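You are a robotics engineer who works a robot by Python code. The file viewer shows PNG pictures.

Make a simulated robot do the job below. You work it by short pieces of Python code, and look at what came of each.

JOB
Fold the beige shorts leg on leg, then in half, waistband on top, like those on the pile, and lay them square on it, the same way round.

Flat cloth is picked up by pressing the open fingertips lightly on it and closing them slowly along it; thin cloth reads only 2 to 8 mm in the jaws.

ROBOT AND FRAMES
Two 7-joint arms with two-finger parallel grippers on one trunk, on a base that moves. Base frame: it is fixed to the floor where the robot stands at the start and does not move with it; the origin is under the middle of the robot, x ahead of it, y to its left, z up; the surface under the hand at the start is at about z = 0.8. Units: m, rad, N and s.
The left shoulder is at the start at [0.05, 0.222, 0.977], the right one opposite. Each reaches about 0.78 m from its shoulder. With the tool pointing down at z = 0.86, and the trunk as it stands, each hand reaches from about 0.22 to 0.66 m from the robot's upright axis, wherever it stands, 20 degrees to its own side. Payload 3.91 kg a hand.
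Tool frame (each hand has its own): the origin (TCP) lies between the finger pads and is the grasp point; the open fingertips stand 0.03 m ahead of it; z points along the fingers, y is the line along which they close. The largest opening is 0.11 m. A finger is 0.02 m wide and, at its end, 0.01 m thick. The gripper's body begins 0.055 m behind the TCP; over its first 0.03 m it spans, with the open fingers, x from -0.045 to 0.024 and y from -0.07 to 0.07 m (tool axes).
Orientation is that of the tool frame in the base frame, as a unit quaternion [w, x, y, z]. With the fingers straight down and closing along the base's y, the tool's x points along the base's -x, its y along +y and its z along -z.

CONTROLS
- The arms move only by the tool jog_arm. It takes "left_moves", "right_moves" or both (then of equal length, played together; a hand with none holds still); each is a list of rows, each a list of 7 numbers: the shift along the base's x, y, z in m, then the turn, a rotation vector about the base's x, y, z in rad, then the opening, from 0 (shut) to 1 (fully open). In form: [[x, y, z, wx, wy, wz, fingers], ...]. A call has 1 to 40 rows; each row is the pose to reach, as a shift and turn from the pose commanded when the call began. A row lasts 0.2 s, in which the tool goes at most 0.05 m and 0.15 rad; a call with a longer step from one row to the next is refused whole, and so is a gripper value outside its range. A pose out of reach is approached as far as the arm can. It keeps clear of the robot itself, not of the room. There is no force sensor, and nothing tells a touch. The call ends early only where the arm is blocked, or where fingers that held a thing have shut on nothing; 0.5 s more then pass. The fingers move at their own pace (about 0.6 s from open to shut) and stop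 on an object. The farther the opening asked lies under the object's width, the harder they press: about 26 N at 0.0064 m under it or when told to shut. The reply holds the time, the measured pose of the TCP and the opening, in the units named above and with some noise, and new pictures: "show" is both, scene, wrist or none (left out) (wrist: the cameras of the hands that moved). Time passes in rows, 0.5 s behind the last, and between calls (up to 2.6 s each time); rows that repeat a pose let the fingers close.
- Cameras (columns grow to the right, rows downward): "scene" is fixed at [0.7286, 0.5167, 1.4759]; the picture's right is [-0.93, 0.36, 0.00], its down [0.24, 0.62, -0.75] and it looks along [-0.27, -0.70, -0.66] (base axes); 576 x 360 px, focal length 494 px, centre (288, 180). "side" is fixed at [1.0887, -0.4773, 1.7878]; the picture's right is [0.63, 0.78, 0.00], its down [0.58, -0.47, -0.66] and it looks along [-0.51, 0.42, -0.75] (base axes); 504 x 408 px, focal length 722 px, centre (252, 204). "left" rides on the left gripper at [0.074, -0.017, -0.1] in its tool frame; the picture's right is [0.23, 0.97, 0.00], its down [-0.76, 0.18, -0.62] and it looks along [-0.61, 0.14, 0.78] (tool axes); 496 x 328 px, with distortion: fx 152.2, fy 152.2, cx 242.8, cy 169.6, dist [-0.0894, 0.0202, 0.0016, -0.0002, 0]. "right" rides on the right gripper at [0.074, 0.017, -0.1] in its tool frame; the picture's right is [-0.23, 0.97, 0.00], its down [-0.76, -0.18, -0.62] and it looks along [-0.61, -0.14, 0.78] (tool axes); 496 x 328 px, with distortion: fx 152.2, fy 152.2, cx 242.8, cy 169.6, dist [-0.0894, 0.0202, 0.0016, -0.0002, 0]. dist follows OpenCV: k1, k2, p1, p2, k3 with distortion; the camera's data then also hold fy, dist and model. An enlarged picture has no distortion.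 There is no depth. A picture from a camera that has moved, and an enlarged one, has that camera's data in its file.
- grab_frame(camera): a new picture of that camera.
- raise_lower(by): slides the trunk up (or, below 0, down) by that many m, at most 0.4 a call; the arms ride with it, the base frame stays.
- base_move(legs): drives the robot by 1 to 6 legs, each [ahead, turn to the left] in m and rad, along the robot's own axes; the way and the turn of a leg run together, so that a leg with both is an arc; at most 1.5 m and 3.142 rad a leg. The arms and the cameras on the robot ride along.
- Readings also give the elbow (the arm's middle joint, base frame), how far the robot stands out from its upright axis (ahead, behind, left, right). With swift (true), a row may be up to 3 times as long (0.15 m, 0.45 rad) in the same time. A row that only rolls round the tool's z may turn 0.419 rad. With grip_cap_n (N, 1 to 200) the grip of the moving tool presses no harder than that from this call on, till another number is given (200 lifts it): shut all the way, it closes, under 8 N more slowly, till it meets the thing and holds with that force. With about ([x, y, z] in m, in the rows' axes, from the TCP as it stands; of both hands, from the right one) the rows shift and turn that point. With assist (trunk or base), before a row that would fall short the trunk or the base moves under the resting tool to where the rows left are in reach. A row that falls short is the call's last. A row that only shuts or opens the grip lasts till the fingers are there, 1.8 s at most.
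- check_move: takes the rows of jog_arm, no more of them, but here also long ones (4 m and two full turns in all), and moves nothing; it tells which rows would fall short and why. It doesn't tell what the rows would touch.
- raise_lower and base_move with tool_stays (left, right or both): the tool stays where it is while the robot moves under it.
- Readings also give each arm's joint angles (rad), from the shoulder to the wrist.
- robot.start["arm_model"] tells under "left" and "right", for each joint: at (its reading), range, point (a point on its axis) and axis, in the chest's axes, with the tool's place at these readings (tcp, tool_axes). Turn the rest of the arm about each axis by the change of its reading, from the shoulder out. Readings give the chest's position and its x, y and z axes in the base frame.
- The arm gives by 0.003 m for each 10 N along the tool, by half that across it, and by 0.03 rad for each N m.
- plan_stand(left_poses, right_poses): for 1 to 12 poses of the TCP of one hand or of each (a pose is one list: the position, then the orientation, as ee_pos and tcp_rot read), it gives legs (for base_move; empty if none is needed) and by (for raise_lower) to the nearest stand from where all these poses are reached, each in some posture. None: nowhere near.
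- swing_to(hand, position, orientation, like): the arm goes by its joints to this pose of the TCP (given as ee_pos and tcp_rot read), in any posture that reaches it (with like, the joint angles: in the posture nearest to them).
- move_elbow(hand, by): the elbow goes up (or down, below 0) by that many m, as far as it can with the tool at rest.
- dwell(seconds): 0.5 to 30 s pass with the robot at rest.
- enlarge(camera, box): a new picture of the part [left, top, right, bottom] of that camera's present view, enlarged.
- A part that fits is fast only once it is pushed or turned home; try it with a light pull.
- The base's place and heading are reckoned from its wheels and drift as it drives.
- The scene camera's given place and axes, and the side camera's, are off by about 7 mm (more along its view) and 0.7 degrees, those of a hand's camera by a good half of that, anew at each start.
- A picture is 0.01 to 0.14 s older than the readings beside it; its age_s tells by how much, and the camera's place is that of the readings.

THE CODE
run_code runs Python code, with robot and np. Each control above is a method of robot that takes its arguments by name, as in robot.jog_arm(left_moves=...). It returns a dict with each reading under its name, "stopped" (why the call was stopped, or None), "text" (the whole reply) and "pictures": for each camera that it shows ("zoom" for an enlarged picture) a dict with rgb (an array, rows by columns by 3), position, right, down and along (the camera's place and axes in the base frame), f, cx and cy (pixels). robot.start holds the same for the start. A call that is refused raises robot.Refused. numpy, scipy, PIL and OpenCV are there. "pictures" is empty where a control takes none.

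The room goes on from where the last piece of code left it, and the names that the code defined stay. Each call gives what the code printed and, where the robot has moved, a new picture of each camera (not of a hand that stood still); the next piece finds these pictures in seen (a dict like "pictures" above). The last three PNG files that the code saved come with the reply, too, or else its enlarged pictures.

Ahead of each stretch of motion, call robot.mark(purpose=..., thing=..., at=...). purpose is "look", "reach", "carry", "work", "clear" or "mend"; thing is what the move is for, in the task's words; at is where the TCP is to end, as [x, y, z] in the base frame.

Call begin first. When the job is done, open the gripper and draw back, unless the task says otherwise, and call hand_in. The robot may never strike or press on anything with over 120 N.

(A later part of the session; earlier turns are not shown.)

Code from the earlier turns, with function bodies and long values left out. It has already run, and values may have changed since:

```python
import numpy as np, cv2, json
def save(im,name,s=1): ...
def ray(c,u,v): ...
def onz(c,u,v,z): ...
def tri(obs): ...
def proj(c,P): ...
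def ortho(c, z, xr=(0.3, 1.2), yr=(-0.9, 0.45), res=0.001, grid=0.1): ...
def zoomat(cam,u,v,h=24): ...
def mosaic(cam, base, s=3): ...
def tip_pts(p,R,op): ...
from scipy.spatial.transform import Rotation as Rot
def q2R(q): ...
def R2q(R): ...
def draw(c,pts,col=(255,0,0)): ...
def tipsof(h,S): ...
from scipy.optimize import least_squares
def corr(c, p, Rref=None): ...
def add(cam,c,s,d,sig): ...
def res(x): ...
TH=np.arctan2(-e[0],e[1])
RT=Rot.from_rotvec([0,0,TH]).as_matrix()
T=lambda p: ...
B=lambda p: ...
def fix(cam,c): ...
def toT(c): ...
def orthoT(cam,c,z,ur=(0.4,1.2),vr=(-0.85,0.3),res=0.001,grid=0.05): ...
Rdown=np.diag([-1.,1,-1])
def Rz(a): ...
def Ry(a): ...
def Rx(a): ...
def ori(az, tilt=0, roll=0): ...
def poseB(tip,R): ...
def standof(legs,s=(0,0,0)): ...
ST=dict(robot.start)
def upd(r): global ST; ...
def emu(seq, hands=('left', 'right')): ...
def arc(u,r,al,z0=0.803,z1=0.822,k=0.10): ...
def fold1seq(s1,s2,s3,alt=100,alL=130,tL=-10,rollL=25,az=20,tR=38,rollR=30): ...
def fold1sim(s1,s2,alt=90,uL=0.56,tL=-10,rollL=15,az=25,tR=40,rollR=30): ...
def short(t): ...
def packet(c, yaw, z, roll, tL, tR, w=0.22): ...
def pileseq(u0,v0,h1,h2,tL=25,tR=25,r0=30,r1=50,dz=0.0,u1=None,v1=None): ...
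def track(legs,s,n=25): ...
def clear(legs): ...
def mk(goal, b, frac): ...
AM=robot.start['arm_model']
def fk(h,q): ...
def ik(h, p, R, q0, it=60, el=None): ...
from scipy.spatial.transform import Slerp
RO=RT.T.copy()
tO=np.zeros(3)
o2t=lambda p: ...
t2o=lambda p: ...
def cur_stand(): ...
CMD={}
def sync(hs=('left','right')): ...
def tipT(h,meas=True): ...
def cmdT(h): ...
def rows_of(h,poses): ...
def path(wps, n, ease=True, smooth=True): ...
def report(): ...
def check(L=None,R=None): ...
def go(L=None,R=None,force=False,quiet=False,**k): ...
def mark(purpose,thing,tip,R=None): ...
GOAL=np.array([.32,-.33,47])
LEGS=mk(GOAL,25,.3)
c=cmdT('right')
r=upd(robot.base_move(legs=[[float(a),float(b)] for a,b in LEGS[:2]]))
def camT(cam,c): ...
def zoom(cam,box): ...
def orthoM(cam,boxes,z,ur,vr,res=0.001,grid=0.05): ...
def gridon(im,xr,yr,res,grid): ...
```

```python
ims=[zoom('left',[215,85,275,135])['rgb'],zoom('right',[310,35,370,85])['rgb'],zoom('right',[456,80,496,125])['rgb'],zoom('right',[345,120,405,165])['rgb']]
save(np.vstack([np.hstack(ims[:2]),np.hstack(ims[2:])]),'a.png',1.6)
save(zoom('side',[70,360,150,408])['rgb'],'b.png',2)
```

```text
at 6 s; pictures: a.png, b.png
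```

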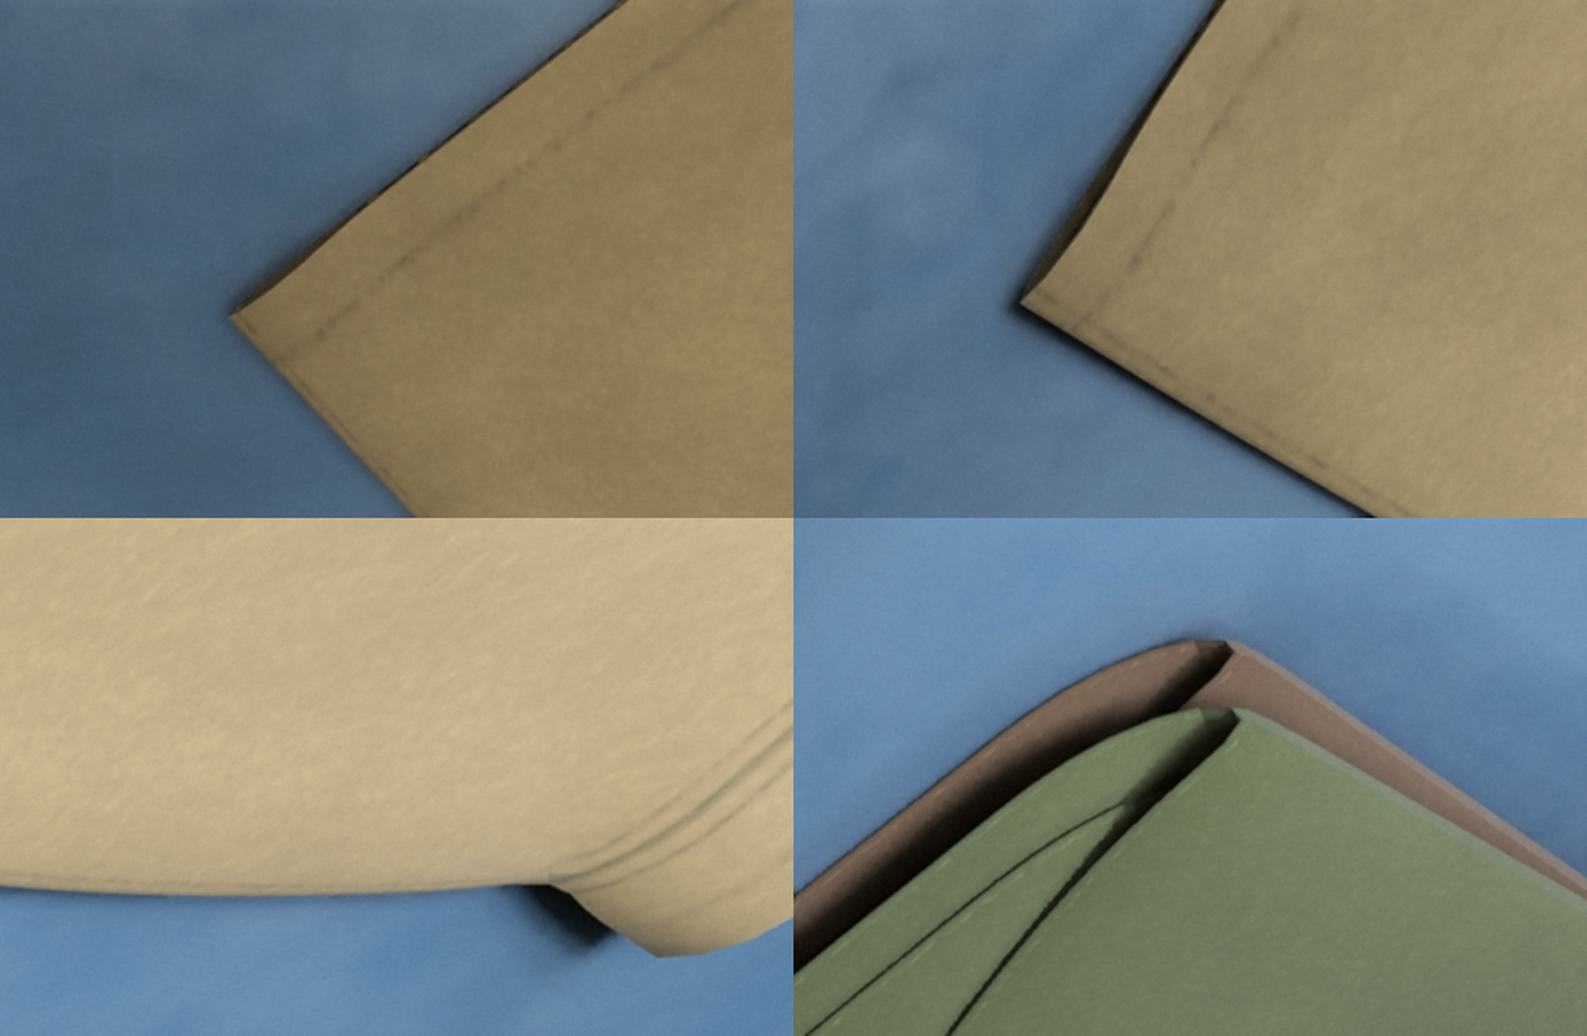

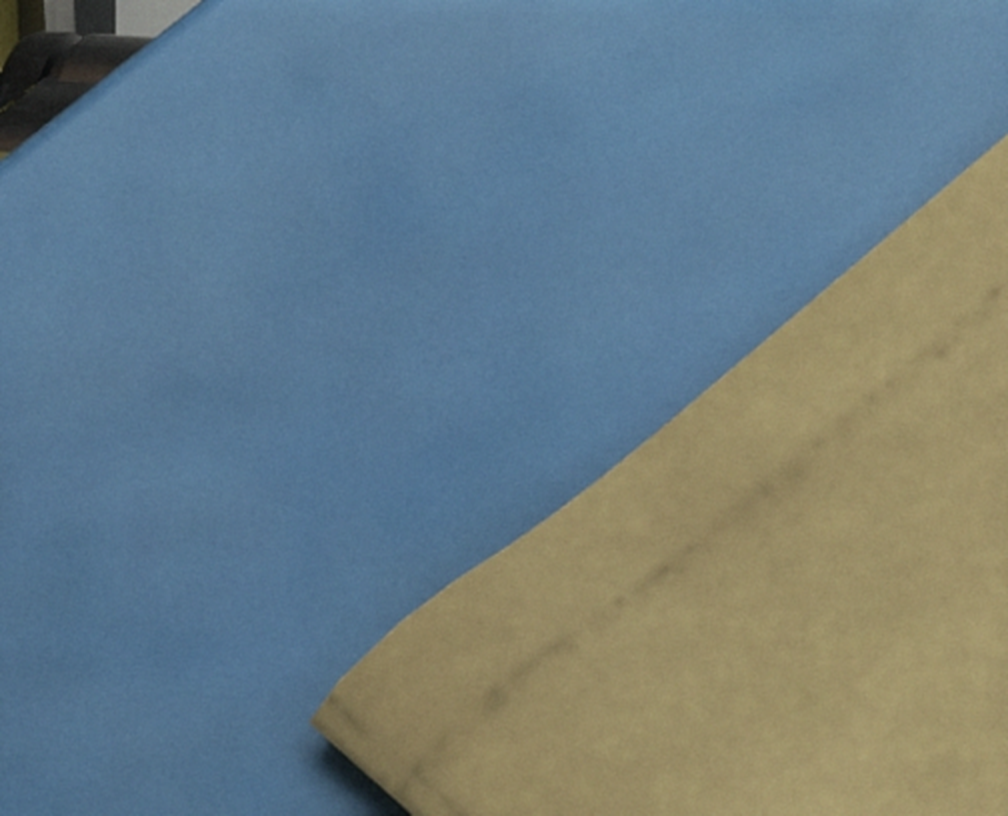

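```python
def fold1sim(s1,s2,alt=90,uL=0.565,tL=-12,rollL=15,az=20,tR=40,rollR=30):
    Lp=lambda a:(arc(uL,0.272,a),ori(0,tL*min(1,a/90),rollL*max(0,a-90)/90))
    Rp=lambda a:(arc(0.99,0.158,a),ori(az,tR,rollR*a/180))
    up=lambda P:(P[0]+[0,0,.06],P[1])
    seq=[(s1,up(Lp(0)),up(Rp(0)))]+[(s1,Lp(a),Rp(a)) for a in(0,30,60,alt)]
    seq+=[(np.array(s1)+(np.array(s2)-s1)*f,Lp(alt),Rp(alt)) for f in(.33,.66,1)]
    seq+=[(s2,Lp(a),Rp(a)) for a in np.linspace(alt,180,5)[1:]]
    return seq
for a in[(.315,-.335,48,14),(.325,-.335,48,14),(.305,-.335,48,14),(.315,-.345,48,14),(.315,-.325,48,14),(.315,-.335,52,14),(.315,-.335,44,14),(.315,-.335,48,10),(.315,-.335,48,18)]:
    print(a,short(emu(fold1sim(a[:3],(a[0],a[1],a[3])))))
GOAL=np.array([.315,-.335,49])
s=ST['robot x, y, heading']
def f(z): return track([[z[0],z[1]]],s)[-1][:2]-GOAL[:2]
z=least_squares(f,[.14,.4]).x
LEGS=[[float(z[0]),float(z[1])],[0.,float(np.radians(GOAL[2])+TH-s[2]-z[1])]];print(LEGS)
r=upd(robot.base_move(legs=LEGS));print(r['text']);sync();report()
```

```text
(0.315, -0.335, 48, 14) OK
(0.325, -0.335, 48, 14) OK
(0.305, -0.335, 48, 14) OK
(0.315, -0.345, 48, 14) OK
(0.315, -0.325, 48, 14) OK
(0.315, -0.335, 52, 14) OK
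(0.315, -0.335, 44, 14) OK
(0.315, -0.335, 48, 10) OK
(0.315, -0.335, 48, 18) [('left hand', "row 12: the arm would meet the robot's body; short by 0.025 m")]
[[0.14538876277195123, 0.30413394775619185], [0.0, 1.429132374263418]]
time: 10.3
left_ee_pos: [0.6342, -0.3046, 1.0621]
left_tcp_rot: [0.0, 0.284, 0.959, 0.0]
left_opening: 0.1099
left_joint angles: [2.656, 0.681, -1.908, 1.857, 2.457, -1.735, 1.105]
left_elbow: [0.653, -0.023, 1.19]
right_ee_pos: [0.5862, -0.5061, 1.0699]
right_tcp_rot: [0.0, 0.284, 0.959, -0.002]
right_opening: 0.0803
right_joint angles: [2.621, 0.236, -2.063, 1.442, -0.567, 1.627, -2.18]
right_elbow: [0.317, -0.603, 1.228]
trunk travel left (down, up): [-0.22, 0.263]
robot x, y, heading: [0.2946, -0.2643, -0.575]
stands out: [0.42, 0.29, 0.46, 0.34]
chest position: [0.2955, -0.262, 0.9777]
chest axes: [[0.8381, -0.5455, 0.0], [0.5455, 0.8381, 0.0], [0.0, 0.0, 1.0]]
stopped in leg 1: the robot was blocked (the scanner: something stands in the base's way); the commanded pose is now the measured one
t 10.3 stand [  0.258  -0.3   -40.282] chest z 0.9777 stopped stopped in leg 1: the robot was blocked (the scanner: something stands in the base's way); the commanded pose is now the measured one
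left tip [ 0.5901 -0.3831  1.0321] -cmd [0. 0. 0.] rot err 0.000 open 0.1099 elbow [ 0.645 -0.106  1.19 ] q [2.66, 0.68, -1.91, 1.86, 2.46, -1.74, 1.1]
right tip [ 0.5167 -0.5769  1.0399] -cmd [0. 0. 0.] rot err 0.000 open 0.0803 elbow [ 0.237 -0.639  1.228] q [2.62, 0.24, -2.06, 1.44, -0.57, 1.63, -2.18]
at 10 s; pictures: scene, right, left, side
```

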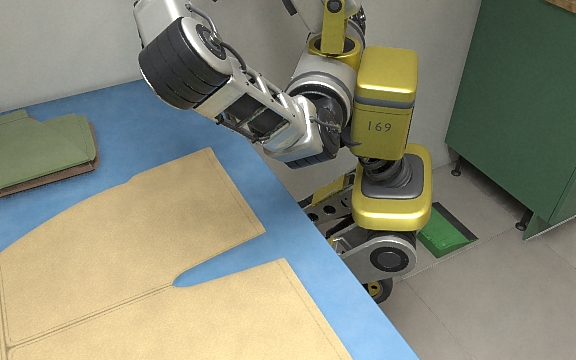

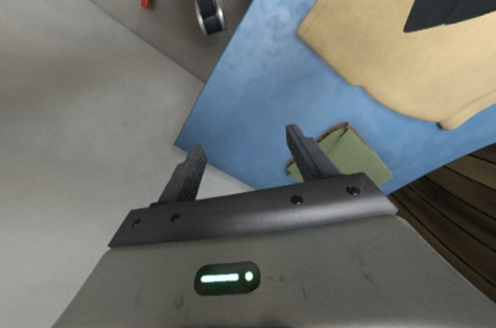

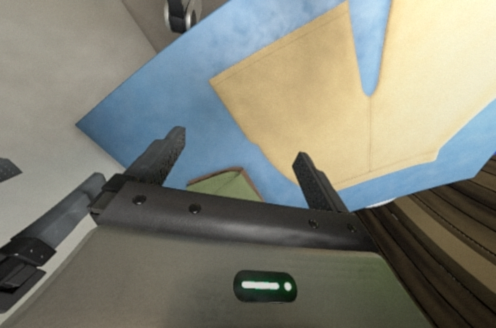

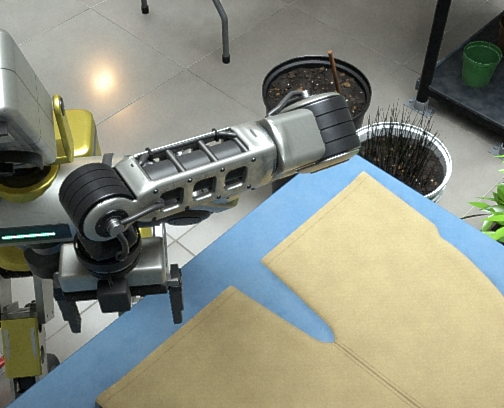

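```python
def fold1two(st,h1,h2,h3,alt=90,alt2=135,uL=0.565,tL=-5,rollL=20,az=25,tR=42,rollR=30):
    Lp=lambda a:(arc(uL,0.272,a),ori(0,tL*min(1,a/90),rollL*max(0,a-90)/90))
    Rp=lambda a:(arc(0.99,0.158,a),ori(az,tR,rollR*min(1,a/120)))
    up=lambda P:(P[0]+[0,0,.06],P[1]);S_=lambda h:(st[0],st[1],h)
    seq=[(S_(h1),up(Lp(0)),up(Rp(0)))]+[(S_(h1),Lp(a),Rp(a)) for a in(0,30,60,alt)]
    seq+=[(S_(h1+(h2-h1)*f),Lp(alt),Rp(alt)) for f in(.33,.66,1)]
    if h3 is None: seq+=[(S_(h2),Lp(a),Rp(a)) for a in np.linspace(alt,180,5)[1:]]
    else:
        seq+=[(S_(h2),Lp(a),Rp(a)) for a in np.linspace(alt,alt2,3)[1:]]+[(S_(h3),Lp(alt2),Rp(alt2))]+[(S_(h3),Lp(a),Rp(a)) for a in np.linspace(alt2,180,3)[1:]]
    return seq
st=cur_stand()
for h1 in(48,53):
  for alt in(85,95,105):
    for h2 in(20,15,10):
        print(h1,alt,h2,short(emu(fold1two(st,h1,h2,None,alt))))
print(short(emu(fold1two(st,52,25,5,85,130))))
```

```text
48 85 20 [('left hand', "row 11: the arm would meet the robot's body; short by 0.037 m")]
48 85 15 [('left hand', "row 11: the arm would meet the robot's body; short by 0.009 m")]
48 85 10 [('left hand', "row 12: the arm would meet the robot's body; short by 0.075 m" / 'right hand', 'row 8: the arm is stretched; short by 0.025 m')]
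48 95 20 [('left hand', "row 11: the arm would meet the robot's body; short by 0.049 m")]
48 95 15 [('left hand', "row 11: the arm would meet the robot's body; short by 0.02 m")]
48 95 10 [('left hand', "row 12: the arm would meet the robot's body; short by 0.078 m")]
48 105 20 [('left hand', "row 5: the arm would meet the robot's body; short by 0.018 m")]
48 105 15 [('left hand', "row 5: the arm would meet the robot's body; short by 0.018 m")]
48 105 10 [('left hand', "row 5: the arm would meet the robot's body; short by 0.018 m")]
53 85 20 [('left hand', "row 5: the arm would meet the robot's body; short by 0.007 m")]
53 85 15 [('left hand', "row 5: the arm would meet the robot's body; short by 0.007 m")]
53 85 10 [('left hand', "row 5: the arm would meet the robot's body; short by 0.007 m" / 'right hand', 'row 8: the arm is stretched; short by 0.024 m')]
53 95 20 [('left hand', "row 5: the arm would meet the robot's body; short by 0.039 m")]
53 95 15 [('left hand', "row 5: the arm would meet the robot's body; short by 0.039 m")]
53 95 10 [('left hand', "row 5: the arm would meet the robot's body; short by 0.039 m")]
53 105 20 [('left hand', "row 5: the arm would meet the robot's body; short by 0.068 m")]
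53 105 15 [('left hand', "row 5: the arm would meet the robot's body; short by 0.068 m")]
53 105 10 [('left hand', "row 5: the arm would meet the robot's body; short by 0.068 m")]
[('left hand', "row 13: the arm would meet the robot's body; short by 0.02 m")]
at 10 s; pictures: scene, side
```

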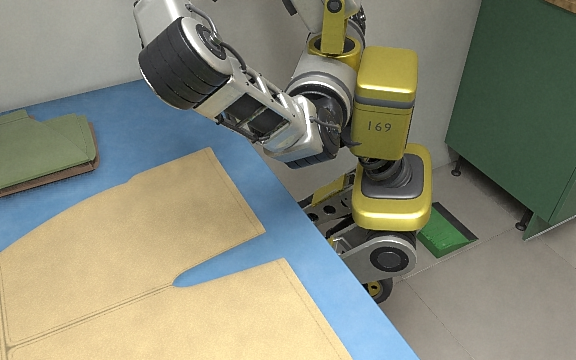

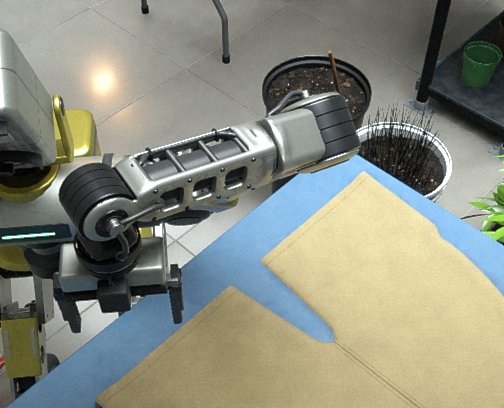

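```python
def simseq(seq,qs=None,verbose=True,sub=4):
    # my own IK along a sequence: joints, elbows, wrist distance
    qs=qs or {h:np.array(ST[h+'_joint angles']) for h in('left','right')};out=[]
    prev=None
    for st,L,R_ in seq:
        Rs=Rz(st[2]);o=np.array([st[0],st[1],ST['chest position'][2]+(st[3] if len(st)>3 else 0)]);line=''
        for h,(tip,R) in(('left',L),('right',R_)):
            p=Rs.T@(np.array(tip)-0.03*R[:,2]-o);Rr=Rs.T@R
            p0,R0,_,_=fk(h,qs[h]);sl=Slerp([0,1],Rot.from_matrix([R0,Rr]))
            for f in np.linspace(0,1,sub+1)[1:]: qs[h],e,pts=ik(h,p0+(p-p0)*f,sl(f).as_matrix(),qs[h])
            line+=' %s e%.3f d%.3f el%s q%s'%(h[0],e,np.linalg.norm(pts[5]-pts[1]),np.round(Rs@pts[3]+o,2).tolist(),np.round(qs[h],1).tolist())
        if verbose: print('%4.0f'%st[2],line)
    return qs
simseq(fold1two(st,50,12,None,95))
def fold1g(st,h1,h2,alt=90,uL=0.565,tL0=20,tL1=0,rollL=10,az=35,tR=45,rollR=25):
    Lp=lambda a:(arc(uL,0.272,a),ori(0,tL0+(tL1-tL0)*min(1,a/90),rollL*max(0,a-90)/90))
    Rp=lambda a:(arc(0.99,0.158,a),ori(az,tR,rollR*min(1,a/120)))
    up=lambda P:(P[0]+[0,0,.06],P[1]);S_=lambda h:(st[0],st[1],h)
    seq=[(S_(h1),up(Lp(0)),up(Rp(0)))]+[(S_(h1),Lp(a),Rp(a)) for a in(0,30,60,alt)]
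    seq+=[(S_(h1+(h2-h1)*f),Lp(alt),Rp(alt)) for f in(.33,.66,1)]
    seq+=[(S_(h2),Lp(a),Rp(a)) for a in np.linspace(alt,180,5)[1:]]
    return seq
for v0,h1 in((-.30,45),(-.34,52),(-.38,58),(-.42,64)):
  for alt in(90,105):
    for h2 in(25,18,11,5):
        print(v0,h1,alt,h2,short(emu(fold1g((.256,v0),h1,h2,alt))))
```

```text
50  l e0.000 d0.533 el[0.28, 0.11, 1.08] q[2.0, 0.1, -1.9, 1.0, 2.1, -1.5, -0.1] r e0.000 d0.553 el[0.7, -0.26, 1.08] q[2.0, 0.4, -2.5, 0.8, -1.3, 0.8, -2.2]
  50  l e0.000 d0.524 el[0.28, 0.12, 1.06] q[1.9, 0.2, -2.0, 1.1, 2.0, -1.4, -0.1] r e0.000 d0.551 el[0.71, -0.25, 1.05] q[1.9, 0.4, -2.5, 0.8, -1.4, 0.7, -2.1]
  50  l e0.000 d0.527 el[0.28, 0.09, 1.12] q[2.1, 0.1, -1.9, 1.0, 2.1, -1.7, 0.0] r e0.000 d0.517 el[0.72, -0.32, 1.1] q[2.1, 0.5, -2.5, 1.1, -1.5, 0.7, -2.0]
  50  l e0.000 d0.539 el[0.3, 0.03, 1.16] q[2.2, -0.1, -1.8, 1.0, 2.3, -1.8, 0.2] r e0.000 d0.481 el[0.72, -0.4, 1.12] q[2.3, 0.8, -2.5, 1.4, -1.6, 0.6, -2.0]
  50  l e0.000 d0.557 el[0.33, -0.06, 1.18] q[2.4, -0.3, -1.6, 0.8, 2.4, -2.0, 0.4] r e0.000 d0.437 el[0.72, -0.51, 1.08] q[2.6, 1.1, -2.5, 1.6, -1.7, 0.7, -2.0]
  37  l e0.000 d0.524 el[0.34, -0.01, 1.2] q[2.4, -0.1, -1.7, 1.1, 2.4, -1.9, 0.6] r e0.000 d0.477 el[0.69, -0.49, 1.11] q[2.3, 0.8, -2.4, 1.4, -1.5, 0.5, -2.1]
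  25  l e0.000 d0.489 el[0.37, 0.03, 1.21] q[2.5, 0.2, -1.7, 1.3, 2.5, -1.9, 0.7] r e0.000 d0.523 el[0.67, -0.47, 1.1] q[2.1, 0.4, -2.2, 1.1, -1.3, 0.5, -2.3]
  12  l e0.000 d0.452 el[0.4, 0.06, 1.2] q[2.5, 0.4, -1.8, 1.5, 2.5, -1.9, 0.9] r e0.000 d0.573 el[0.63, -0.43, 1.06] q[1.9, 0.0, -1.9, 0.6, -1.1, 0.7, -2.7]
  12  l e0.000 d0.457 el[0.43, -0.01, 1.22] q[2.5, 0.2, -1.8, 1.5, 2.5, -1.8, 1.1] r e0.000 d0.543 el[0.64, -0.51, 1.06] q[1.9, 0.3, -2.0, 0.9, -1.2, 0.5, -2.6]
  12  l e0.000 d0.469 el[0.45, -0.08, 1.21] q[2.5, -0.1, -1.8, 1.4, 2.5, -1.7, 1.2] r e0.000 d0.526 el[0.64, -0.55, 1.05] q[1.8, 0.4, -2.0, 1.1, -1.2, 0.4, -2.6]
  12  l e0.000 d0.489 el[0.47, -0.15, 1.17] q[2.4, -0.4, -1.9, 1.3, 2.5, -1.6, 1.2] r e0.000 d0.516 el[0.64, -0.57, 1.03] q[1.8, 0.5, -2.0, 1.1, -1.2, 0.3, -2.7]
  12  l e0.050 d0.507 el[0.54, -0.14, 1.04] q[1.8, -0.4, -1.6, 1.2, 1.9, -1.9, 1.5] r e0.000 d0.514 el[0.64, -0.59, 1.0] q[1.7, 0.5, -2.0, 1.1, -1.2, 0.3, -2.7]
-0.3 45 90 25 [('left hand', "row 11: the arm would meet the robot's body; short by 0.032 m")]
-0.3 45 90 18 [('left hand', "row 12: the arm would meet the robot's body; short by 0.049 m")]
-0.3 45 90 11 [('right hand', 'row 8: joint 7 at its end (1 is at the shoulder); short by 0.007 m')]
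-0.3 45 90 5 [('right hand', 'row 8: joint 7 at its end (1 is at the shoulder); short by 0.066 m')]
-0.3 45 105 25 [('left hand', "row 11: the arm would meet the robot's body; short by 0.03 m")]
-0.3 45 105 18 [('left hand', 'row 12: joint 2 at its end (1 is at the shoulder); short by 0.041 m')]
-0.3 45 105 11 [('right hand', 'row 12: joint 7 at its end (1 is at the shoulder); short by 0.023 m')]
-0.3 45 105 5 [('right hand', 'row 8: joint 7 at its end (1 is at the shoulder); short by 0.03 m')]
-0.34 52 90 25 [('left hand', "row 12: the arm would meet the robot's body; short by 0.049 m")]
-0.34 52 90 18 OK
-0.34 52 90 11 [('right hand', 'row 8: joint 7 at its end (1 is at the shoulder); short by 0.046 m')]
-0.34 52 90 5 [('right hand', 'row 8: joint 7 at its end (1 is at the shoulder); short by 0.113 m')]
-0.34 52 105 25 [('left hand', 'row 12: joint 2 at its end (1 is at the shoulder); short by 0.03 m')]
-0.34 52 105 18 OK
-0.34 52 105 11 OK
-0.34 52 105 5 [('right hand', 'row 8: joint 7 at its end (1 is at the shoulder); short by 0.051 m')]
-0.38 58 90 25 [('left hand', "row 5: the arm would meet the robot's body; short by 0.019 m")]
-0.38 58 90 18 [('left hand', "row 5: the arm would meet the robot's body; short by 0.019 m" / 'right hand', 'row 8: joint 7 at its end (1 is at the shoulder); short by 0.023 m')]
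-0.38 58 90 11 [('left hand', "row 5: the arm would meet the robot's body; short by 0.019 m" / 'right hand', 'row 8: joint 7 at its end (1 is at the shoulder); short by 0.1 m')]
-0.38 58 90 5 [('left hand', "row 5: the arm would meet the robot's body; short by 0.019 m" / 'right hand', 'row 8: joint 7 at its end (1 is at the shoulder); short by 0.179 m')]
-0.38 58 105 25 [('left hand', "row 5: the arm would meet the robot's body; short by 0.021 m")]
-0.38 58 105 18 [('left hand', "row 5: the arm would meet the robot's body; short by 0.021 m")]
-0.38 58 105 11 [('left hand', "row 5: the arm would meet the robot's body; short by 0.021 m" / 'right hand', 'row 8: joint 7 at its end (1 is at the shoulder); short by 0.031 m')]
-0.38 58 105 5 [('left hand', "row 5: the arm would meet the robot's body; short by 0.021 m" / 'right hand', 'row 8: joint 7 at its end (1 is at the shoulder); short by 0.092 m')]
-0.42 64 90 25 [('left hand', 'row 1: the arm is stretched; short by 0.023 m' / 'right hand', 'row 8: the arm is stretched; short by 0.012 m')]
-0.42 64 90 18 [('left hand', 'row 1: the arm is stretched; short by 0.023 m' / 'right hand', 'row 8: the arm is stretched; short by 0.084 m')]
-0.42 64 90 11 [('left hand', 'row 1: the arm is stretched; short by 0.023 m' / 'right hand', 'row 8: joint 7 at its end (1 is at the shoulder); short by 0.181 m')]
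-0.42 64 90 5 [('left hand', 'row 1: the arm is stretched; short by 0.023 m' / 'right hand', 'row 7: the arm is stretched; short by 0.011 m')]
-0.42 64 105 25 [('left hand', 'row 1: the arm is stretched; short by 0.023 m')]
-0.42 64 105 18 [('left hand', 'row 1: the arm is stretched; short by 0.023 m' / 'right hand', 'row 8: joint 7 at its end (1 is at the shoulder); short by 0.009 m')]
-0.42 64 105 11 [('left hand', 'row 1: the arm is stretched; short by 0.023 m' / 'right hand', 'row 8: joint 7 at its end (1 is at the shoulder); short by 0.08 m')]
-0.42 64 105 5 [('left hand', 'row 1: the arm is stretched; short by 0.023 m' / 'right hand', 'row 8: joint 7 at its end (1 is at the shoulder); short by 0.147 m')]
at 10 s; pictures: scene, side
```

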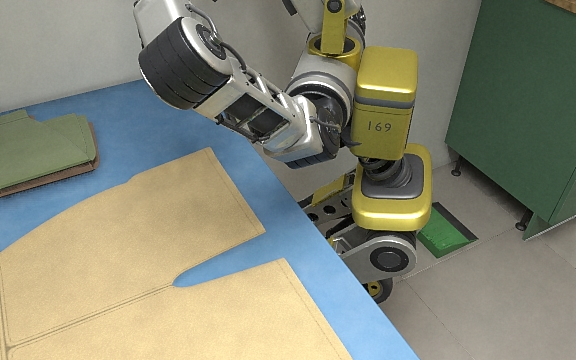

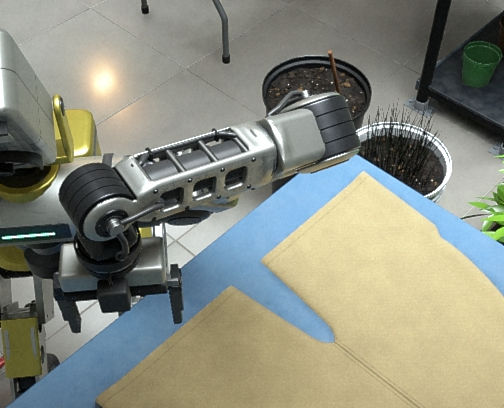

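```python
def Lfold(a,uL=0.565,tL0=10,tL1=8,rollL=12): return (arc(uL,0.272,a),ori(0,tL0+(tL1-tL0)*min(1,a/90),rollL*max(0,a-110)/70))
def Rfold(a,az0=25,az1=10,tR=43,rollR=25): return (arc(0.99,0.158,a),ori(az0+(az1-az0)*min(1,a/100),tR,rollR*min(1,a/140)))
def fold1h(st,h1,h2,alt,kl={},kr={},altR=None):
    Lp=lambda a:Lfold(a,**kl);Rp=lambda a:Rfold(a,**kr);altR=altR or alt
    up=lambda P:(P[0]+[0,0,.06],P[1]);S_=lambda h:(st[0],st[1],h)
    seq=[(S_(h1),up(Lp(0)),up(Rp(0)))]+[(S_(h1),Lp(alt*f),Rp(altR*f)) for f in(0,.33,.66,1)]
    seq+=[(S_(h1+(h2-h1)*f),Lp(alt),Rp(altR)) for f in(.33,.66,1)]
    seq+=[(S_(h2),Lp(alt+(180-alt)*f),Rp(altR+(180-altR)*f)) for f in(.25,.5,.75,1)]
    return seq
for h1 in(46,50):
  for alt,altR in((100,100),(100,115),(105,125)):
    for h2 in(12,8,4,0):
        print(h1,alt,altR,h2,short(emu(fold1h(st,h1,h2,alt,altR=altR))))
simseq(fold1h(st,47,6,100,altR=115));
```

```text
46 100 100 12 OK
46 100 100 8 [('right hand', 'row 8: the arm is stretched; short by 0.023 m')]
46 100 100 4 [('right hand', 'row 8: the arm is stretched; short by 0.065 m')]
46 100 100 0 [('right hand', 'row 8: the arm is stretched; short by 0.11 m')]
46 100 115 12 OK
46 100 115 8 OK
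46 100 115 4 [('right hand', 'row 8: the arm is stretched; short by 0.003 m')]
46 100 115 0 [('right hand', 'row 8: the arm is stretched; short by 0.04 m')]
46 105 125 12 OK
46 105 125 8 OK
46 105 125 4 OK
46 105 125 0 [('right hand', 'row 8: the arm is stretched; short by 0.008 m')]
50 100 100 12 OK
50 100 100 8 [('right hand', 'row 8: the arm is stretched; short by 0.023 m')]
50 100 100 4 [('right hand', 'row 8: the arm is stretched; short by 0.062 m')]
50 100 100 0 [('right hand', 'row 8: the arm is stretched; short by 0.106 m')]
50 100 115 12 OK
50 100 115 8 OK
50 100 115 4 OK
50 100 115 0 [('right hand', 'row 8: the arm is stretched; short by 0.039 m')]
50 105 125 12 OK
50 105 125 8 OK
50 105 125 4 OK
50 105 125 0 [('right hand', 'row 8: the arm is stretched; short by 0.008 m')]
  47  l e0.000 d0.489 el[0.24, 0.14, 1.09] q[2.0, 0.4, -1.9, 1.3, 2.0, -1.3, 0.0] r e0.000 d0.561 el[0.69, -0.26, 1.07] q[1.9, 0.3, -2.5, 0.7, -1.3, 0.8, -2.3]
  47  l e0.000 d0.480 el[0.24, 0.15, 1.07] q[1.9, 0.4, -2.0, 1.4, 1.9, -1.2, 0.1] r e0.000 d0.560 el[0.7, -0.25, 1.04] q[1.8, 0.3, -2.5, 0.7, -1.3, 0.7, -2.2]
  47  l e0.000 d0.480 el[0.24, 0.12, 1.13] q[2.1, 0.3, -1.9, 1.4, 2.1, -1.5, 0.2] r e0.000 d0.525 el[0.7, -0.31, 1.11] q[2.1, 0.4, -2.5, 1.1, -1.4, 0.7, -2.0]
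  47  l e0.000 d0.493 el[0.26, 0.06, 1.18] q[2.3, 0.1, -1.7, 1.3, 2.3, -1.6, 0.3] r e0.000 d0.484 el[0.71, -0.4, 1.14] q[2.4, 0.7, -2.5, 1.3, -1.6, 0.8, -1.8]
  47  l e0.000 d0.506 el[0.29, -0.02, 1.21] q[2.5, -0.1, -1.6, 1.2, 2.4, -1.6, 0.6] r e0.000 d0.430 el[0.71, -0.52, 1.1] q[2.6, 1.1, -2.5, 1.6, -1.8, 0.9, -1.7]
  33  l e0.000 d0.472 el[0.32, 0.02, 1.22] q[2.5, 0.1, -1.7, 1.4, 2.4, -1.6, 0.7] r e0.000 d0.476 el[0.68, -0.5, 1.12] q[2.3, 0.7, -2.4, 1.4, -1.6, 0.7, -1.8]
  20  l e0.000 d0.436 el[0.35, 0.05, 1.22] q[2.6, 0.3, -1.7, 1.6, 2.4, -1.6, 0.9] r e0.000 d0.527 el[0.65, -0.48, 1.1] q[2.1, 0.3, -2.2, 1.1, -1.4, 0.7, -2.0]
   6  l e0.000 d0.400 el[0.39, 0.08, 1.21] q[2.7, 0.6, -1.8, 1.8, 2.4, -1.7, 1.1] r e0.000 d0.581 el[0.6, -0.42, 1.05] q[1.8, -0.2, -1.9, 0.4, -1.3, 0.8, -2.5]
   6  l e0.000 d0.400 el[0.42, 0.02, 1.23] q[2.6, 0.3, -1.8, 1.8, 2.4, -1.5, 1.2] r e0.000 d0.560 el[0.62, -0.48, 1.06] q[1.9, 0.0, -2.0, 0.7, -1.3, 0.7, -2.3]
   6  l e0.000 d0.410 el[0.45, -0.05, 1.23] q[2.6, 0.1, -1.8, 1.7, 2.4, -1.4, 1.3] r e0.000 d0.546 el[0.62, -0.51, 1.06] q[1.9, 0.1, -2.0, 0.9, -1.4, 0.6, -2.2]
   6  l e0.000 d0.426 el[0.47, -0.12, 1.21] q[2.5, -0.2, -1.9, 1.7, 2.4, -1.3, 1.4] r e0.000 d0.537 el[0.62, -0.53, 1.05] q[1.8, 0.2, -2.1, 1.0, -1.4, 0.5, -2.2]
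   6  l e0.001 d0.442 el[0.49, -0.18, 1.17] q[2.4, -0.4, -1.9, 1.6, 2.3, -1.2, 1.5] r e0.000 d0.533 el[0.62, -0.54, 1.03] q[1.8, 0.2, -2.1, 1.0, -1.5, 0.4, -2.1]
at 10 s; pictures: scene, side
```

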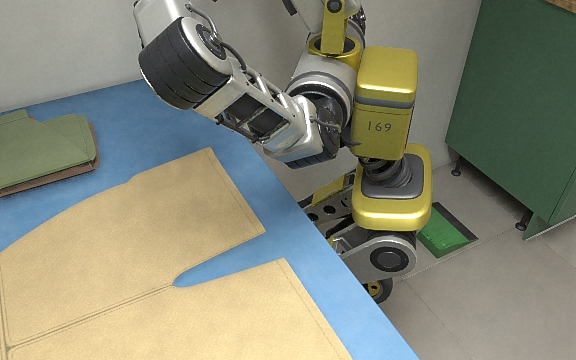

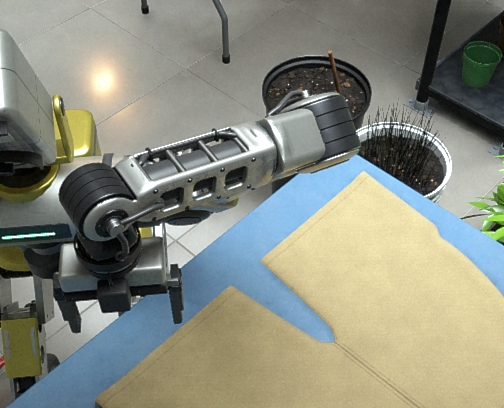

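```python
def turn_to(h,**k):
    r=upd(robot.base_move(legs=[[0.,float(np.radians(h-cur_stand()[2]))]],**k))
    if r['stopped']: print('STOPPED',r['stopped'])
    sync();report();return r
r=turn_to(49)
save(orthoM('left',[[0,0,496,260],[50,20,250,160],[200,20,400,160]],0.802,(0.4,1.1),(-0.5,0.3)),'a.png',1.3)
save(orthoM('right',[[0,0,496,260],[150,40,350,180],[300,20,496,160]],0.802,(0.4,1.1),(-0.5,0.3)),'b.png',1.3)
```

```text
STOPPED stopped in leg 1: the robot was blocked (the scanner: something stands in the base's way); the commanded pose is now the measured one
t 18.6 stand [ 0.259 -0.298 44.688] chest z 0.9777 stopped stopped in leg 1: the robot was blocked (the scanner: something stands in the base's way); the commanded pose is now the measured one
left tip [0.374  0.0239 1.032 ] -cmd [0. 0. 0.] rot err 0.000 open 0.1099 elbow [0.104 0.103 1.19 ] q [2.66, 0.68, -1.91, 1.86, 2.46, -1.74, 1.1]
right tip [ 0.5607 -0.0662  1.0397] -cmd [0. 0. 0.] rot err 0.000 open 0.0803 elbow [ 0.597 -0.35   1.228] q [2.62, 0.23, -2.06, 1.44, -0.57, 1.63, -2.18]
at 19 s; pictures: scene, right, left, side, a.png, b.png
```

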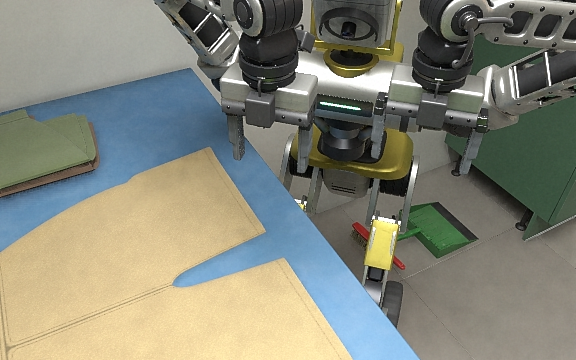

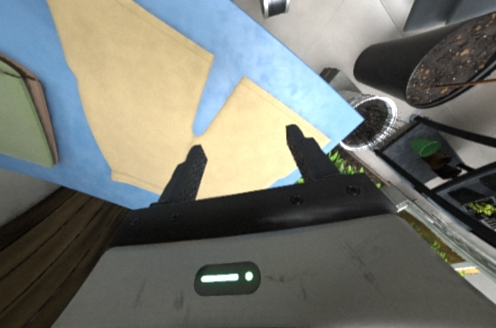

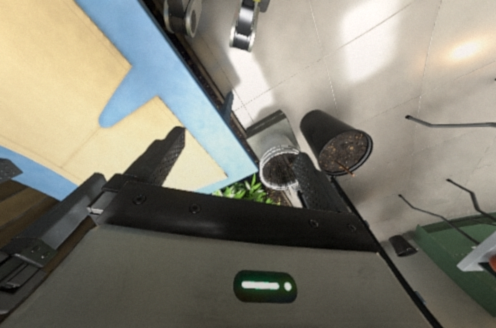

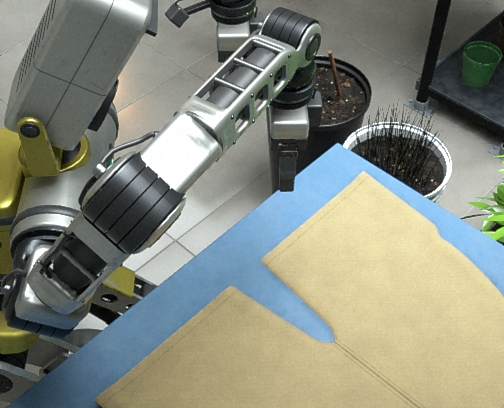

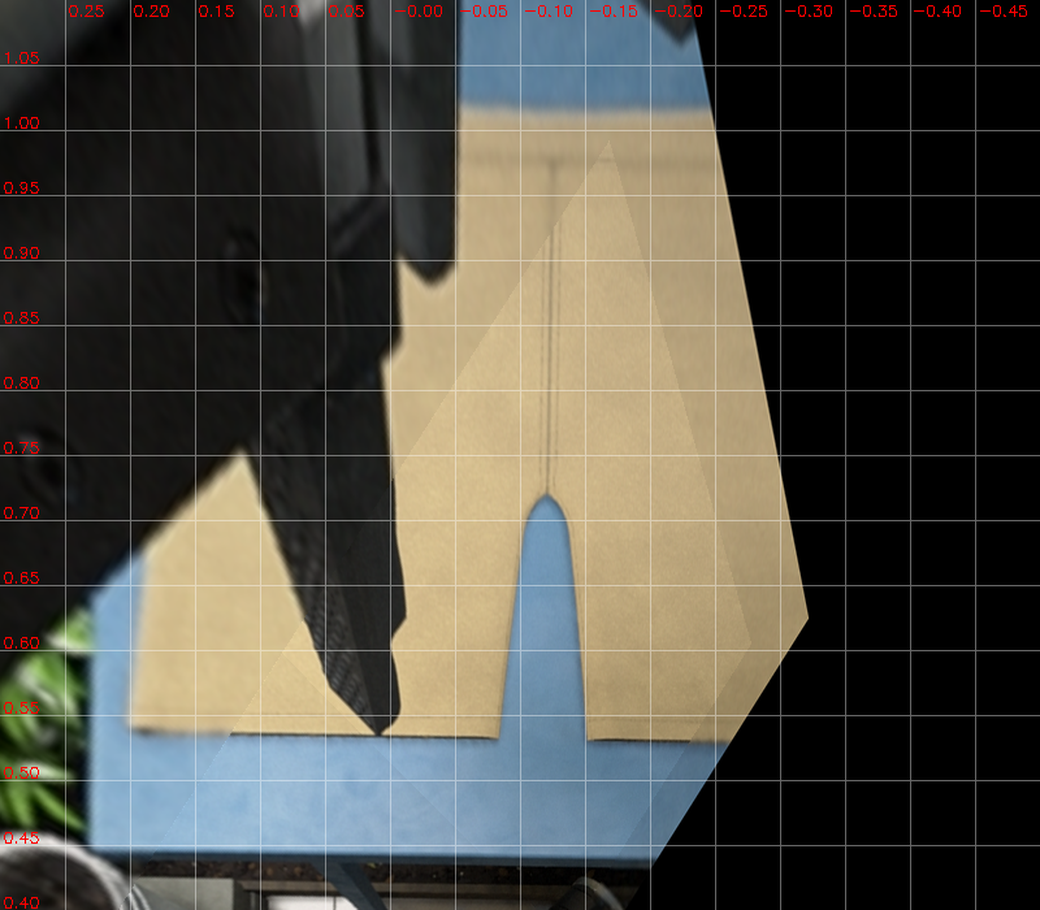

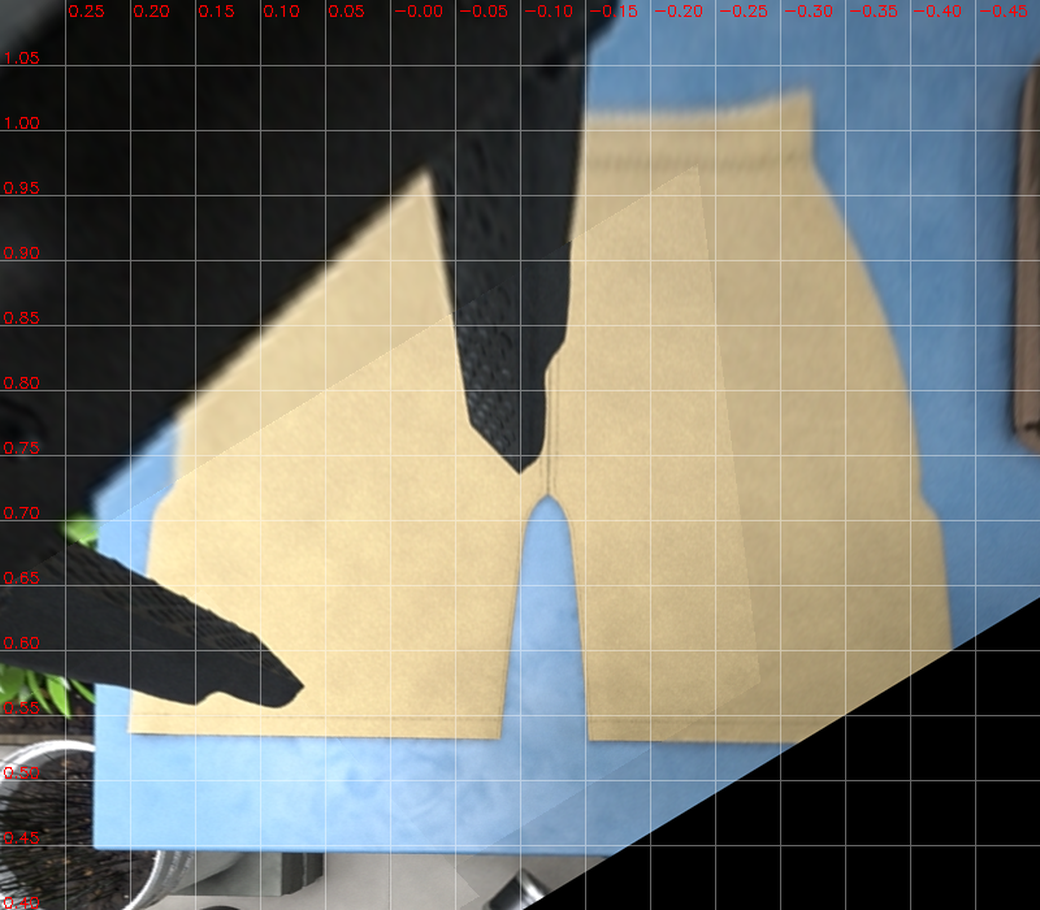

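```python
def reloc(meas,true):
    global RO,tO
    m=np.array(meas);t=np.array(true);mm,tm=m.mean(0),t.mean(0)
    a=np.arctan2(np.sum((m-mm)[:,0]*(t-tm)[:,1]-(m-mm)[:,1]*(t-tm)[:,0]),np.sum((m-mm)*(t-tm)))
    R=Rz(np.degrees(a));d=np.r_[tm-R[:2,:2]@mm,0]
    print('reloc deg %.2f'%np.degrees(a),'res',np.round((m@R[:2,:2].T+d[:2])-t,4).tolist())
    RO=R@RO;tO=R@tO+d
reloc([(.5362,.197),(.5315,-.0846),(.530,-.153),(.720,-.1215),(.5325,-.083),(.5305,-.152),(.720,-.1203)],[(.5297,.1999),(.5296,-.0819),(.5297,-.1507),(.7183,-.1171),(.5296,-.0819),(.5297,-.1507),(.7183,-.1171)])
st=cur_stand();print(st)
for az0 in(25,30):
    print(az0,short(emu(fold1h(st,st[2],10,100,kr=dict(az0=az0),altR=115))))
# pre-grasp: outer finger just outside the side seam, inner finger 45 mm in
OP=0.054
RL0=ori(0,8);RR0=ori(25,43)
gL=np.array([0.558,0.197+0.007-OP/2,0.80]);gR=np.array([0.992,0.080+0.007-OP/2*np.cos(np.radians(25)),0.80])
L=path([cmdT('left'),(np.array([.50,.135,.96]),RL0,0.07),(gL+[0,0,.05],RL0,OP)],16)
R=path([cmdT('right'),(np.array([.84,.015,.97]),ori(32,28),0.06),(gR+[0,0,.055],RR0,OP)],16)
print(check(L,R))
mark('reach','left edge of the beige shorts: hem corner and waistband corner',gR,RR0)
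go(L,R)
```

```text
reloc deg 0.79 res [[0.0005, -0.0011], [-0.0002, -0.0009], [-0.0009, -0.0005], [0.0001, 0.0], [0.0008, 0.0007], [-0.0004, 0.0005], [0.0001, 0.0012]]
[ 0.25945229 -0.29957981 45.47479948]
25 OK
30 OK
every row is in reach
t 22.2 stand [ 0.259 -0.3   45.475] chest z 0.9772 stopped None
left tip [0.558  0.1766 0.8501] -cmd [-0.     -0.0004  0.0001] rot err 0.006 open 0.0545 elbow [0.241 0.153 1.081] q [1.98, 0.44, -1.95, 1.29, 1.98, -1.36, -0.02]
right tip [0.9922 0.0623 0.8552] -cmd [ 0.0002 -0.0002  0.0002] rot err 0.005 open 0.0554 elbow [ 0.676 -0.225  1.014] q [1.73, 0.13, -2.15, 0.35, -1.43, 0.92, -2.47]
at 22 s; pictures: scene, right, left, side
```

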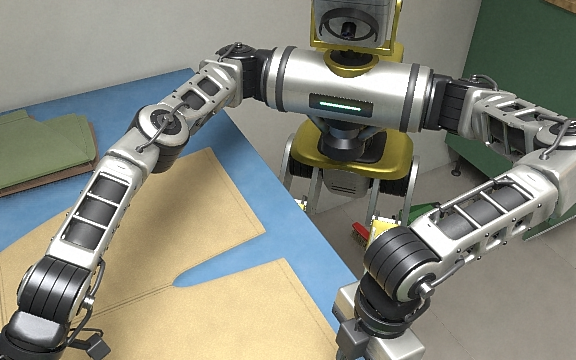

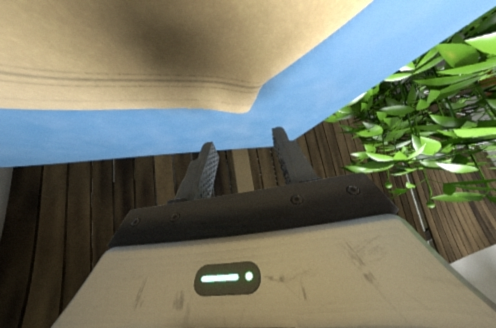

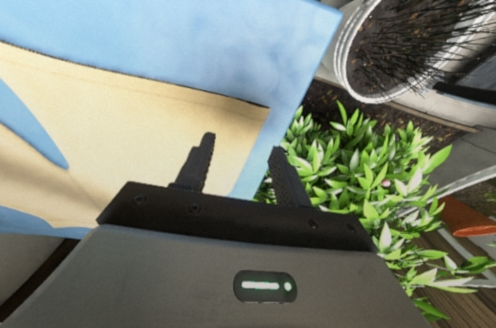

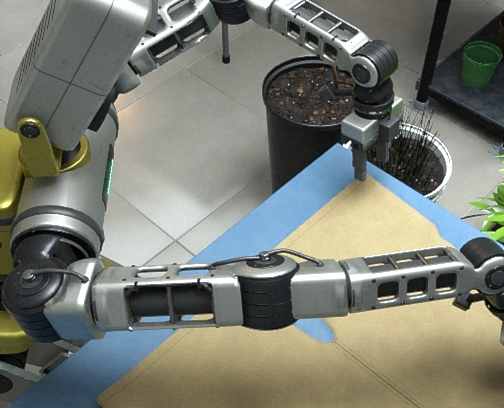

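```python
def finger_rects(tip,R,op):
    out=[]
    for s in(-1,1):
        out.append([np.array(tip)+R@np.array([dx,s*(op/2+dy),0]) for dx,dy in((-.01,0),(.01,0),(.01,.01),(-.01,.01))])
    return np.array(out)
def overlay(cam,box,polys,s=2.5,pts=()):
    c=camT(cam,zoom(cam,box));im=cv2.resize(c['rgb'],None,fx=s,fy=s,interpolation=cv2.INTER_CUBIC)
    for p in polys: cv2.polylines(im,[np.round(proj(c,p)*s).astype(np.int32)],True,(255,0,0),1)
    for p in pts: cv2.circle(im,tuple(int(v) for v in np.round(proj(c,p)[0]*s)),3,(0,255,0),-1)
    return im,c
im,cR=overlay('right',[160,50,320,170],finger_rects([gR[0],gR[1],0.8075],RR0,OP));save(im,'a.png')
im,cL=overlay('left',[180,70,320,180],finger_rects([gL[0],gL[1],0.802],RL0,OP),pts=[(.5297,.1999,.8067)]);save(im,'b.png')
save(orthoM('right',[[60,0,400,160],[180,50,320,140]],0.807,(0.88,1.08),(-0.08,0.16),0.00025,0.02),'c.png')
```

```text
at 22 s; pictures: a.png, b.png, c.png
```

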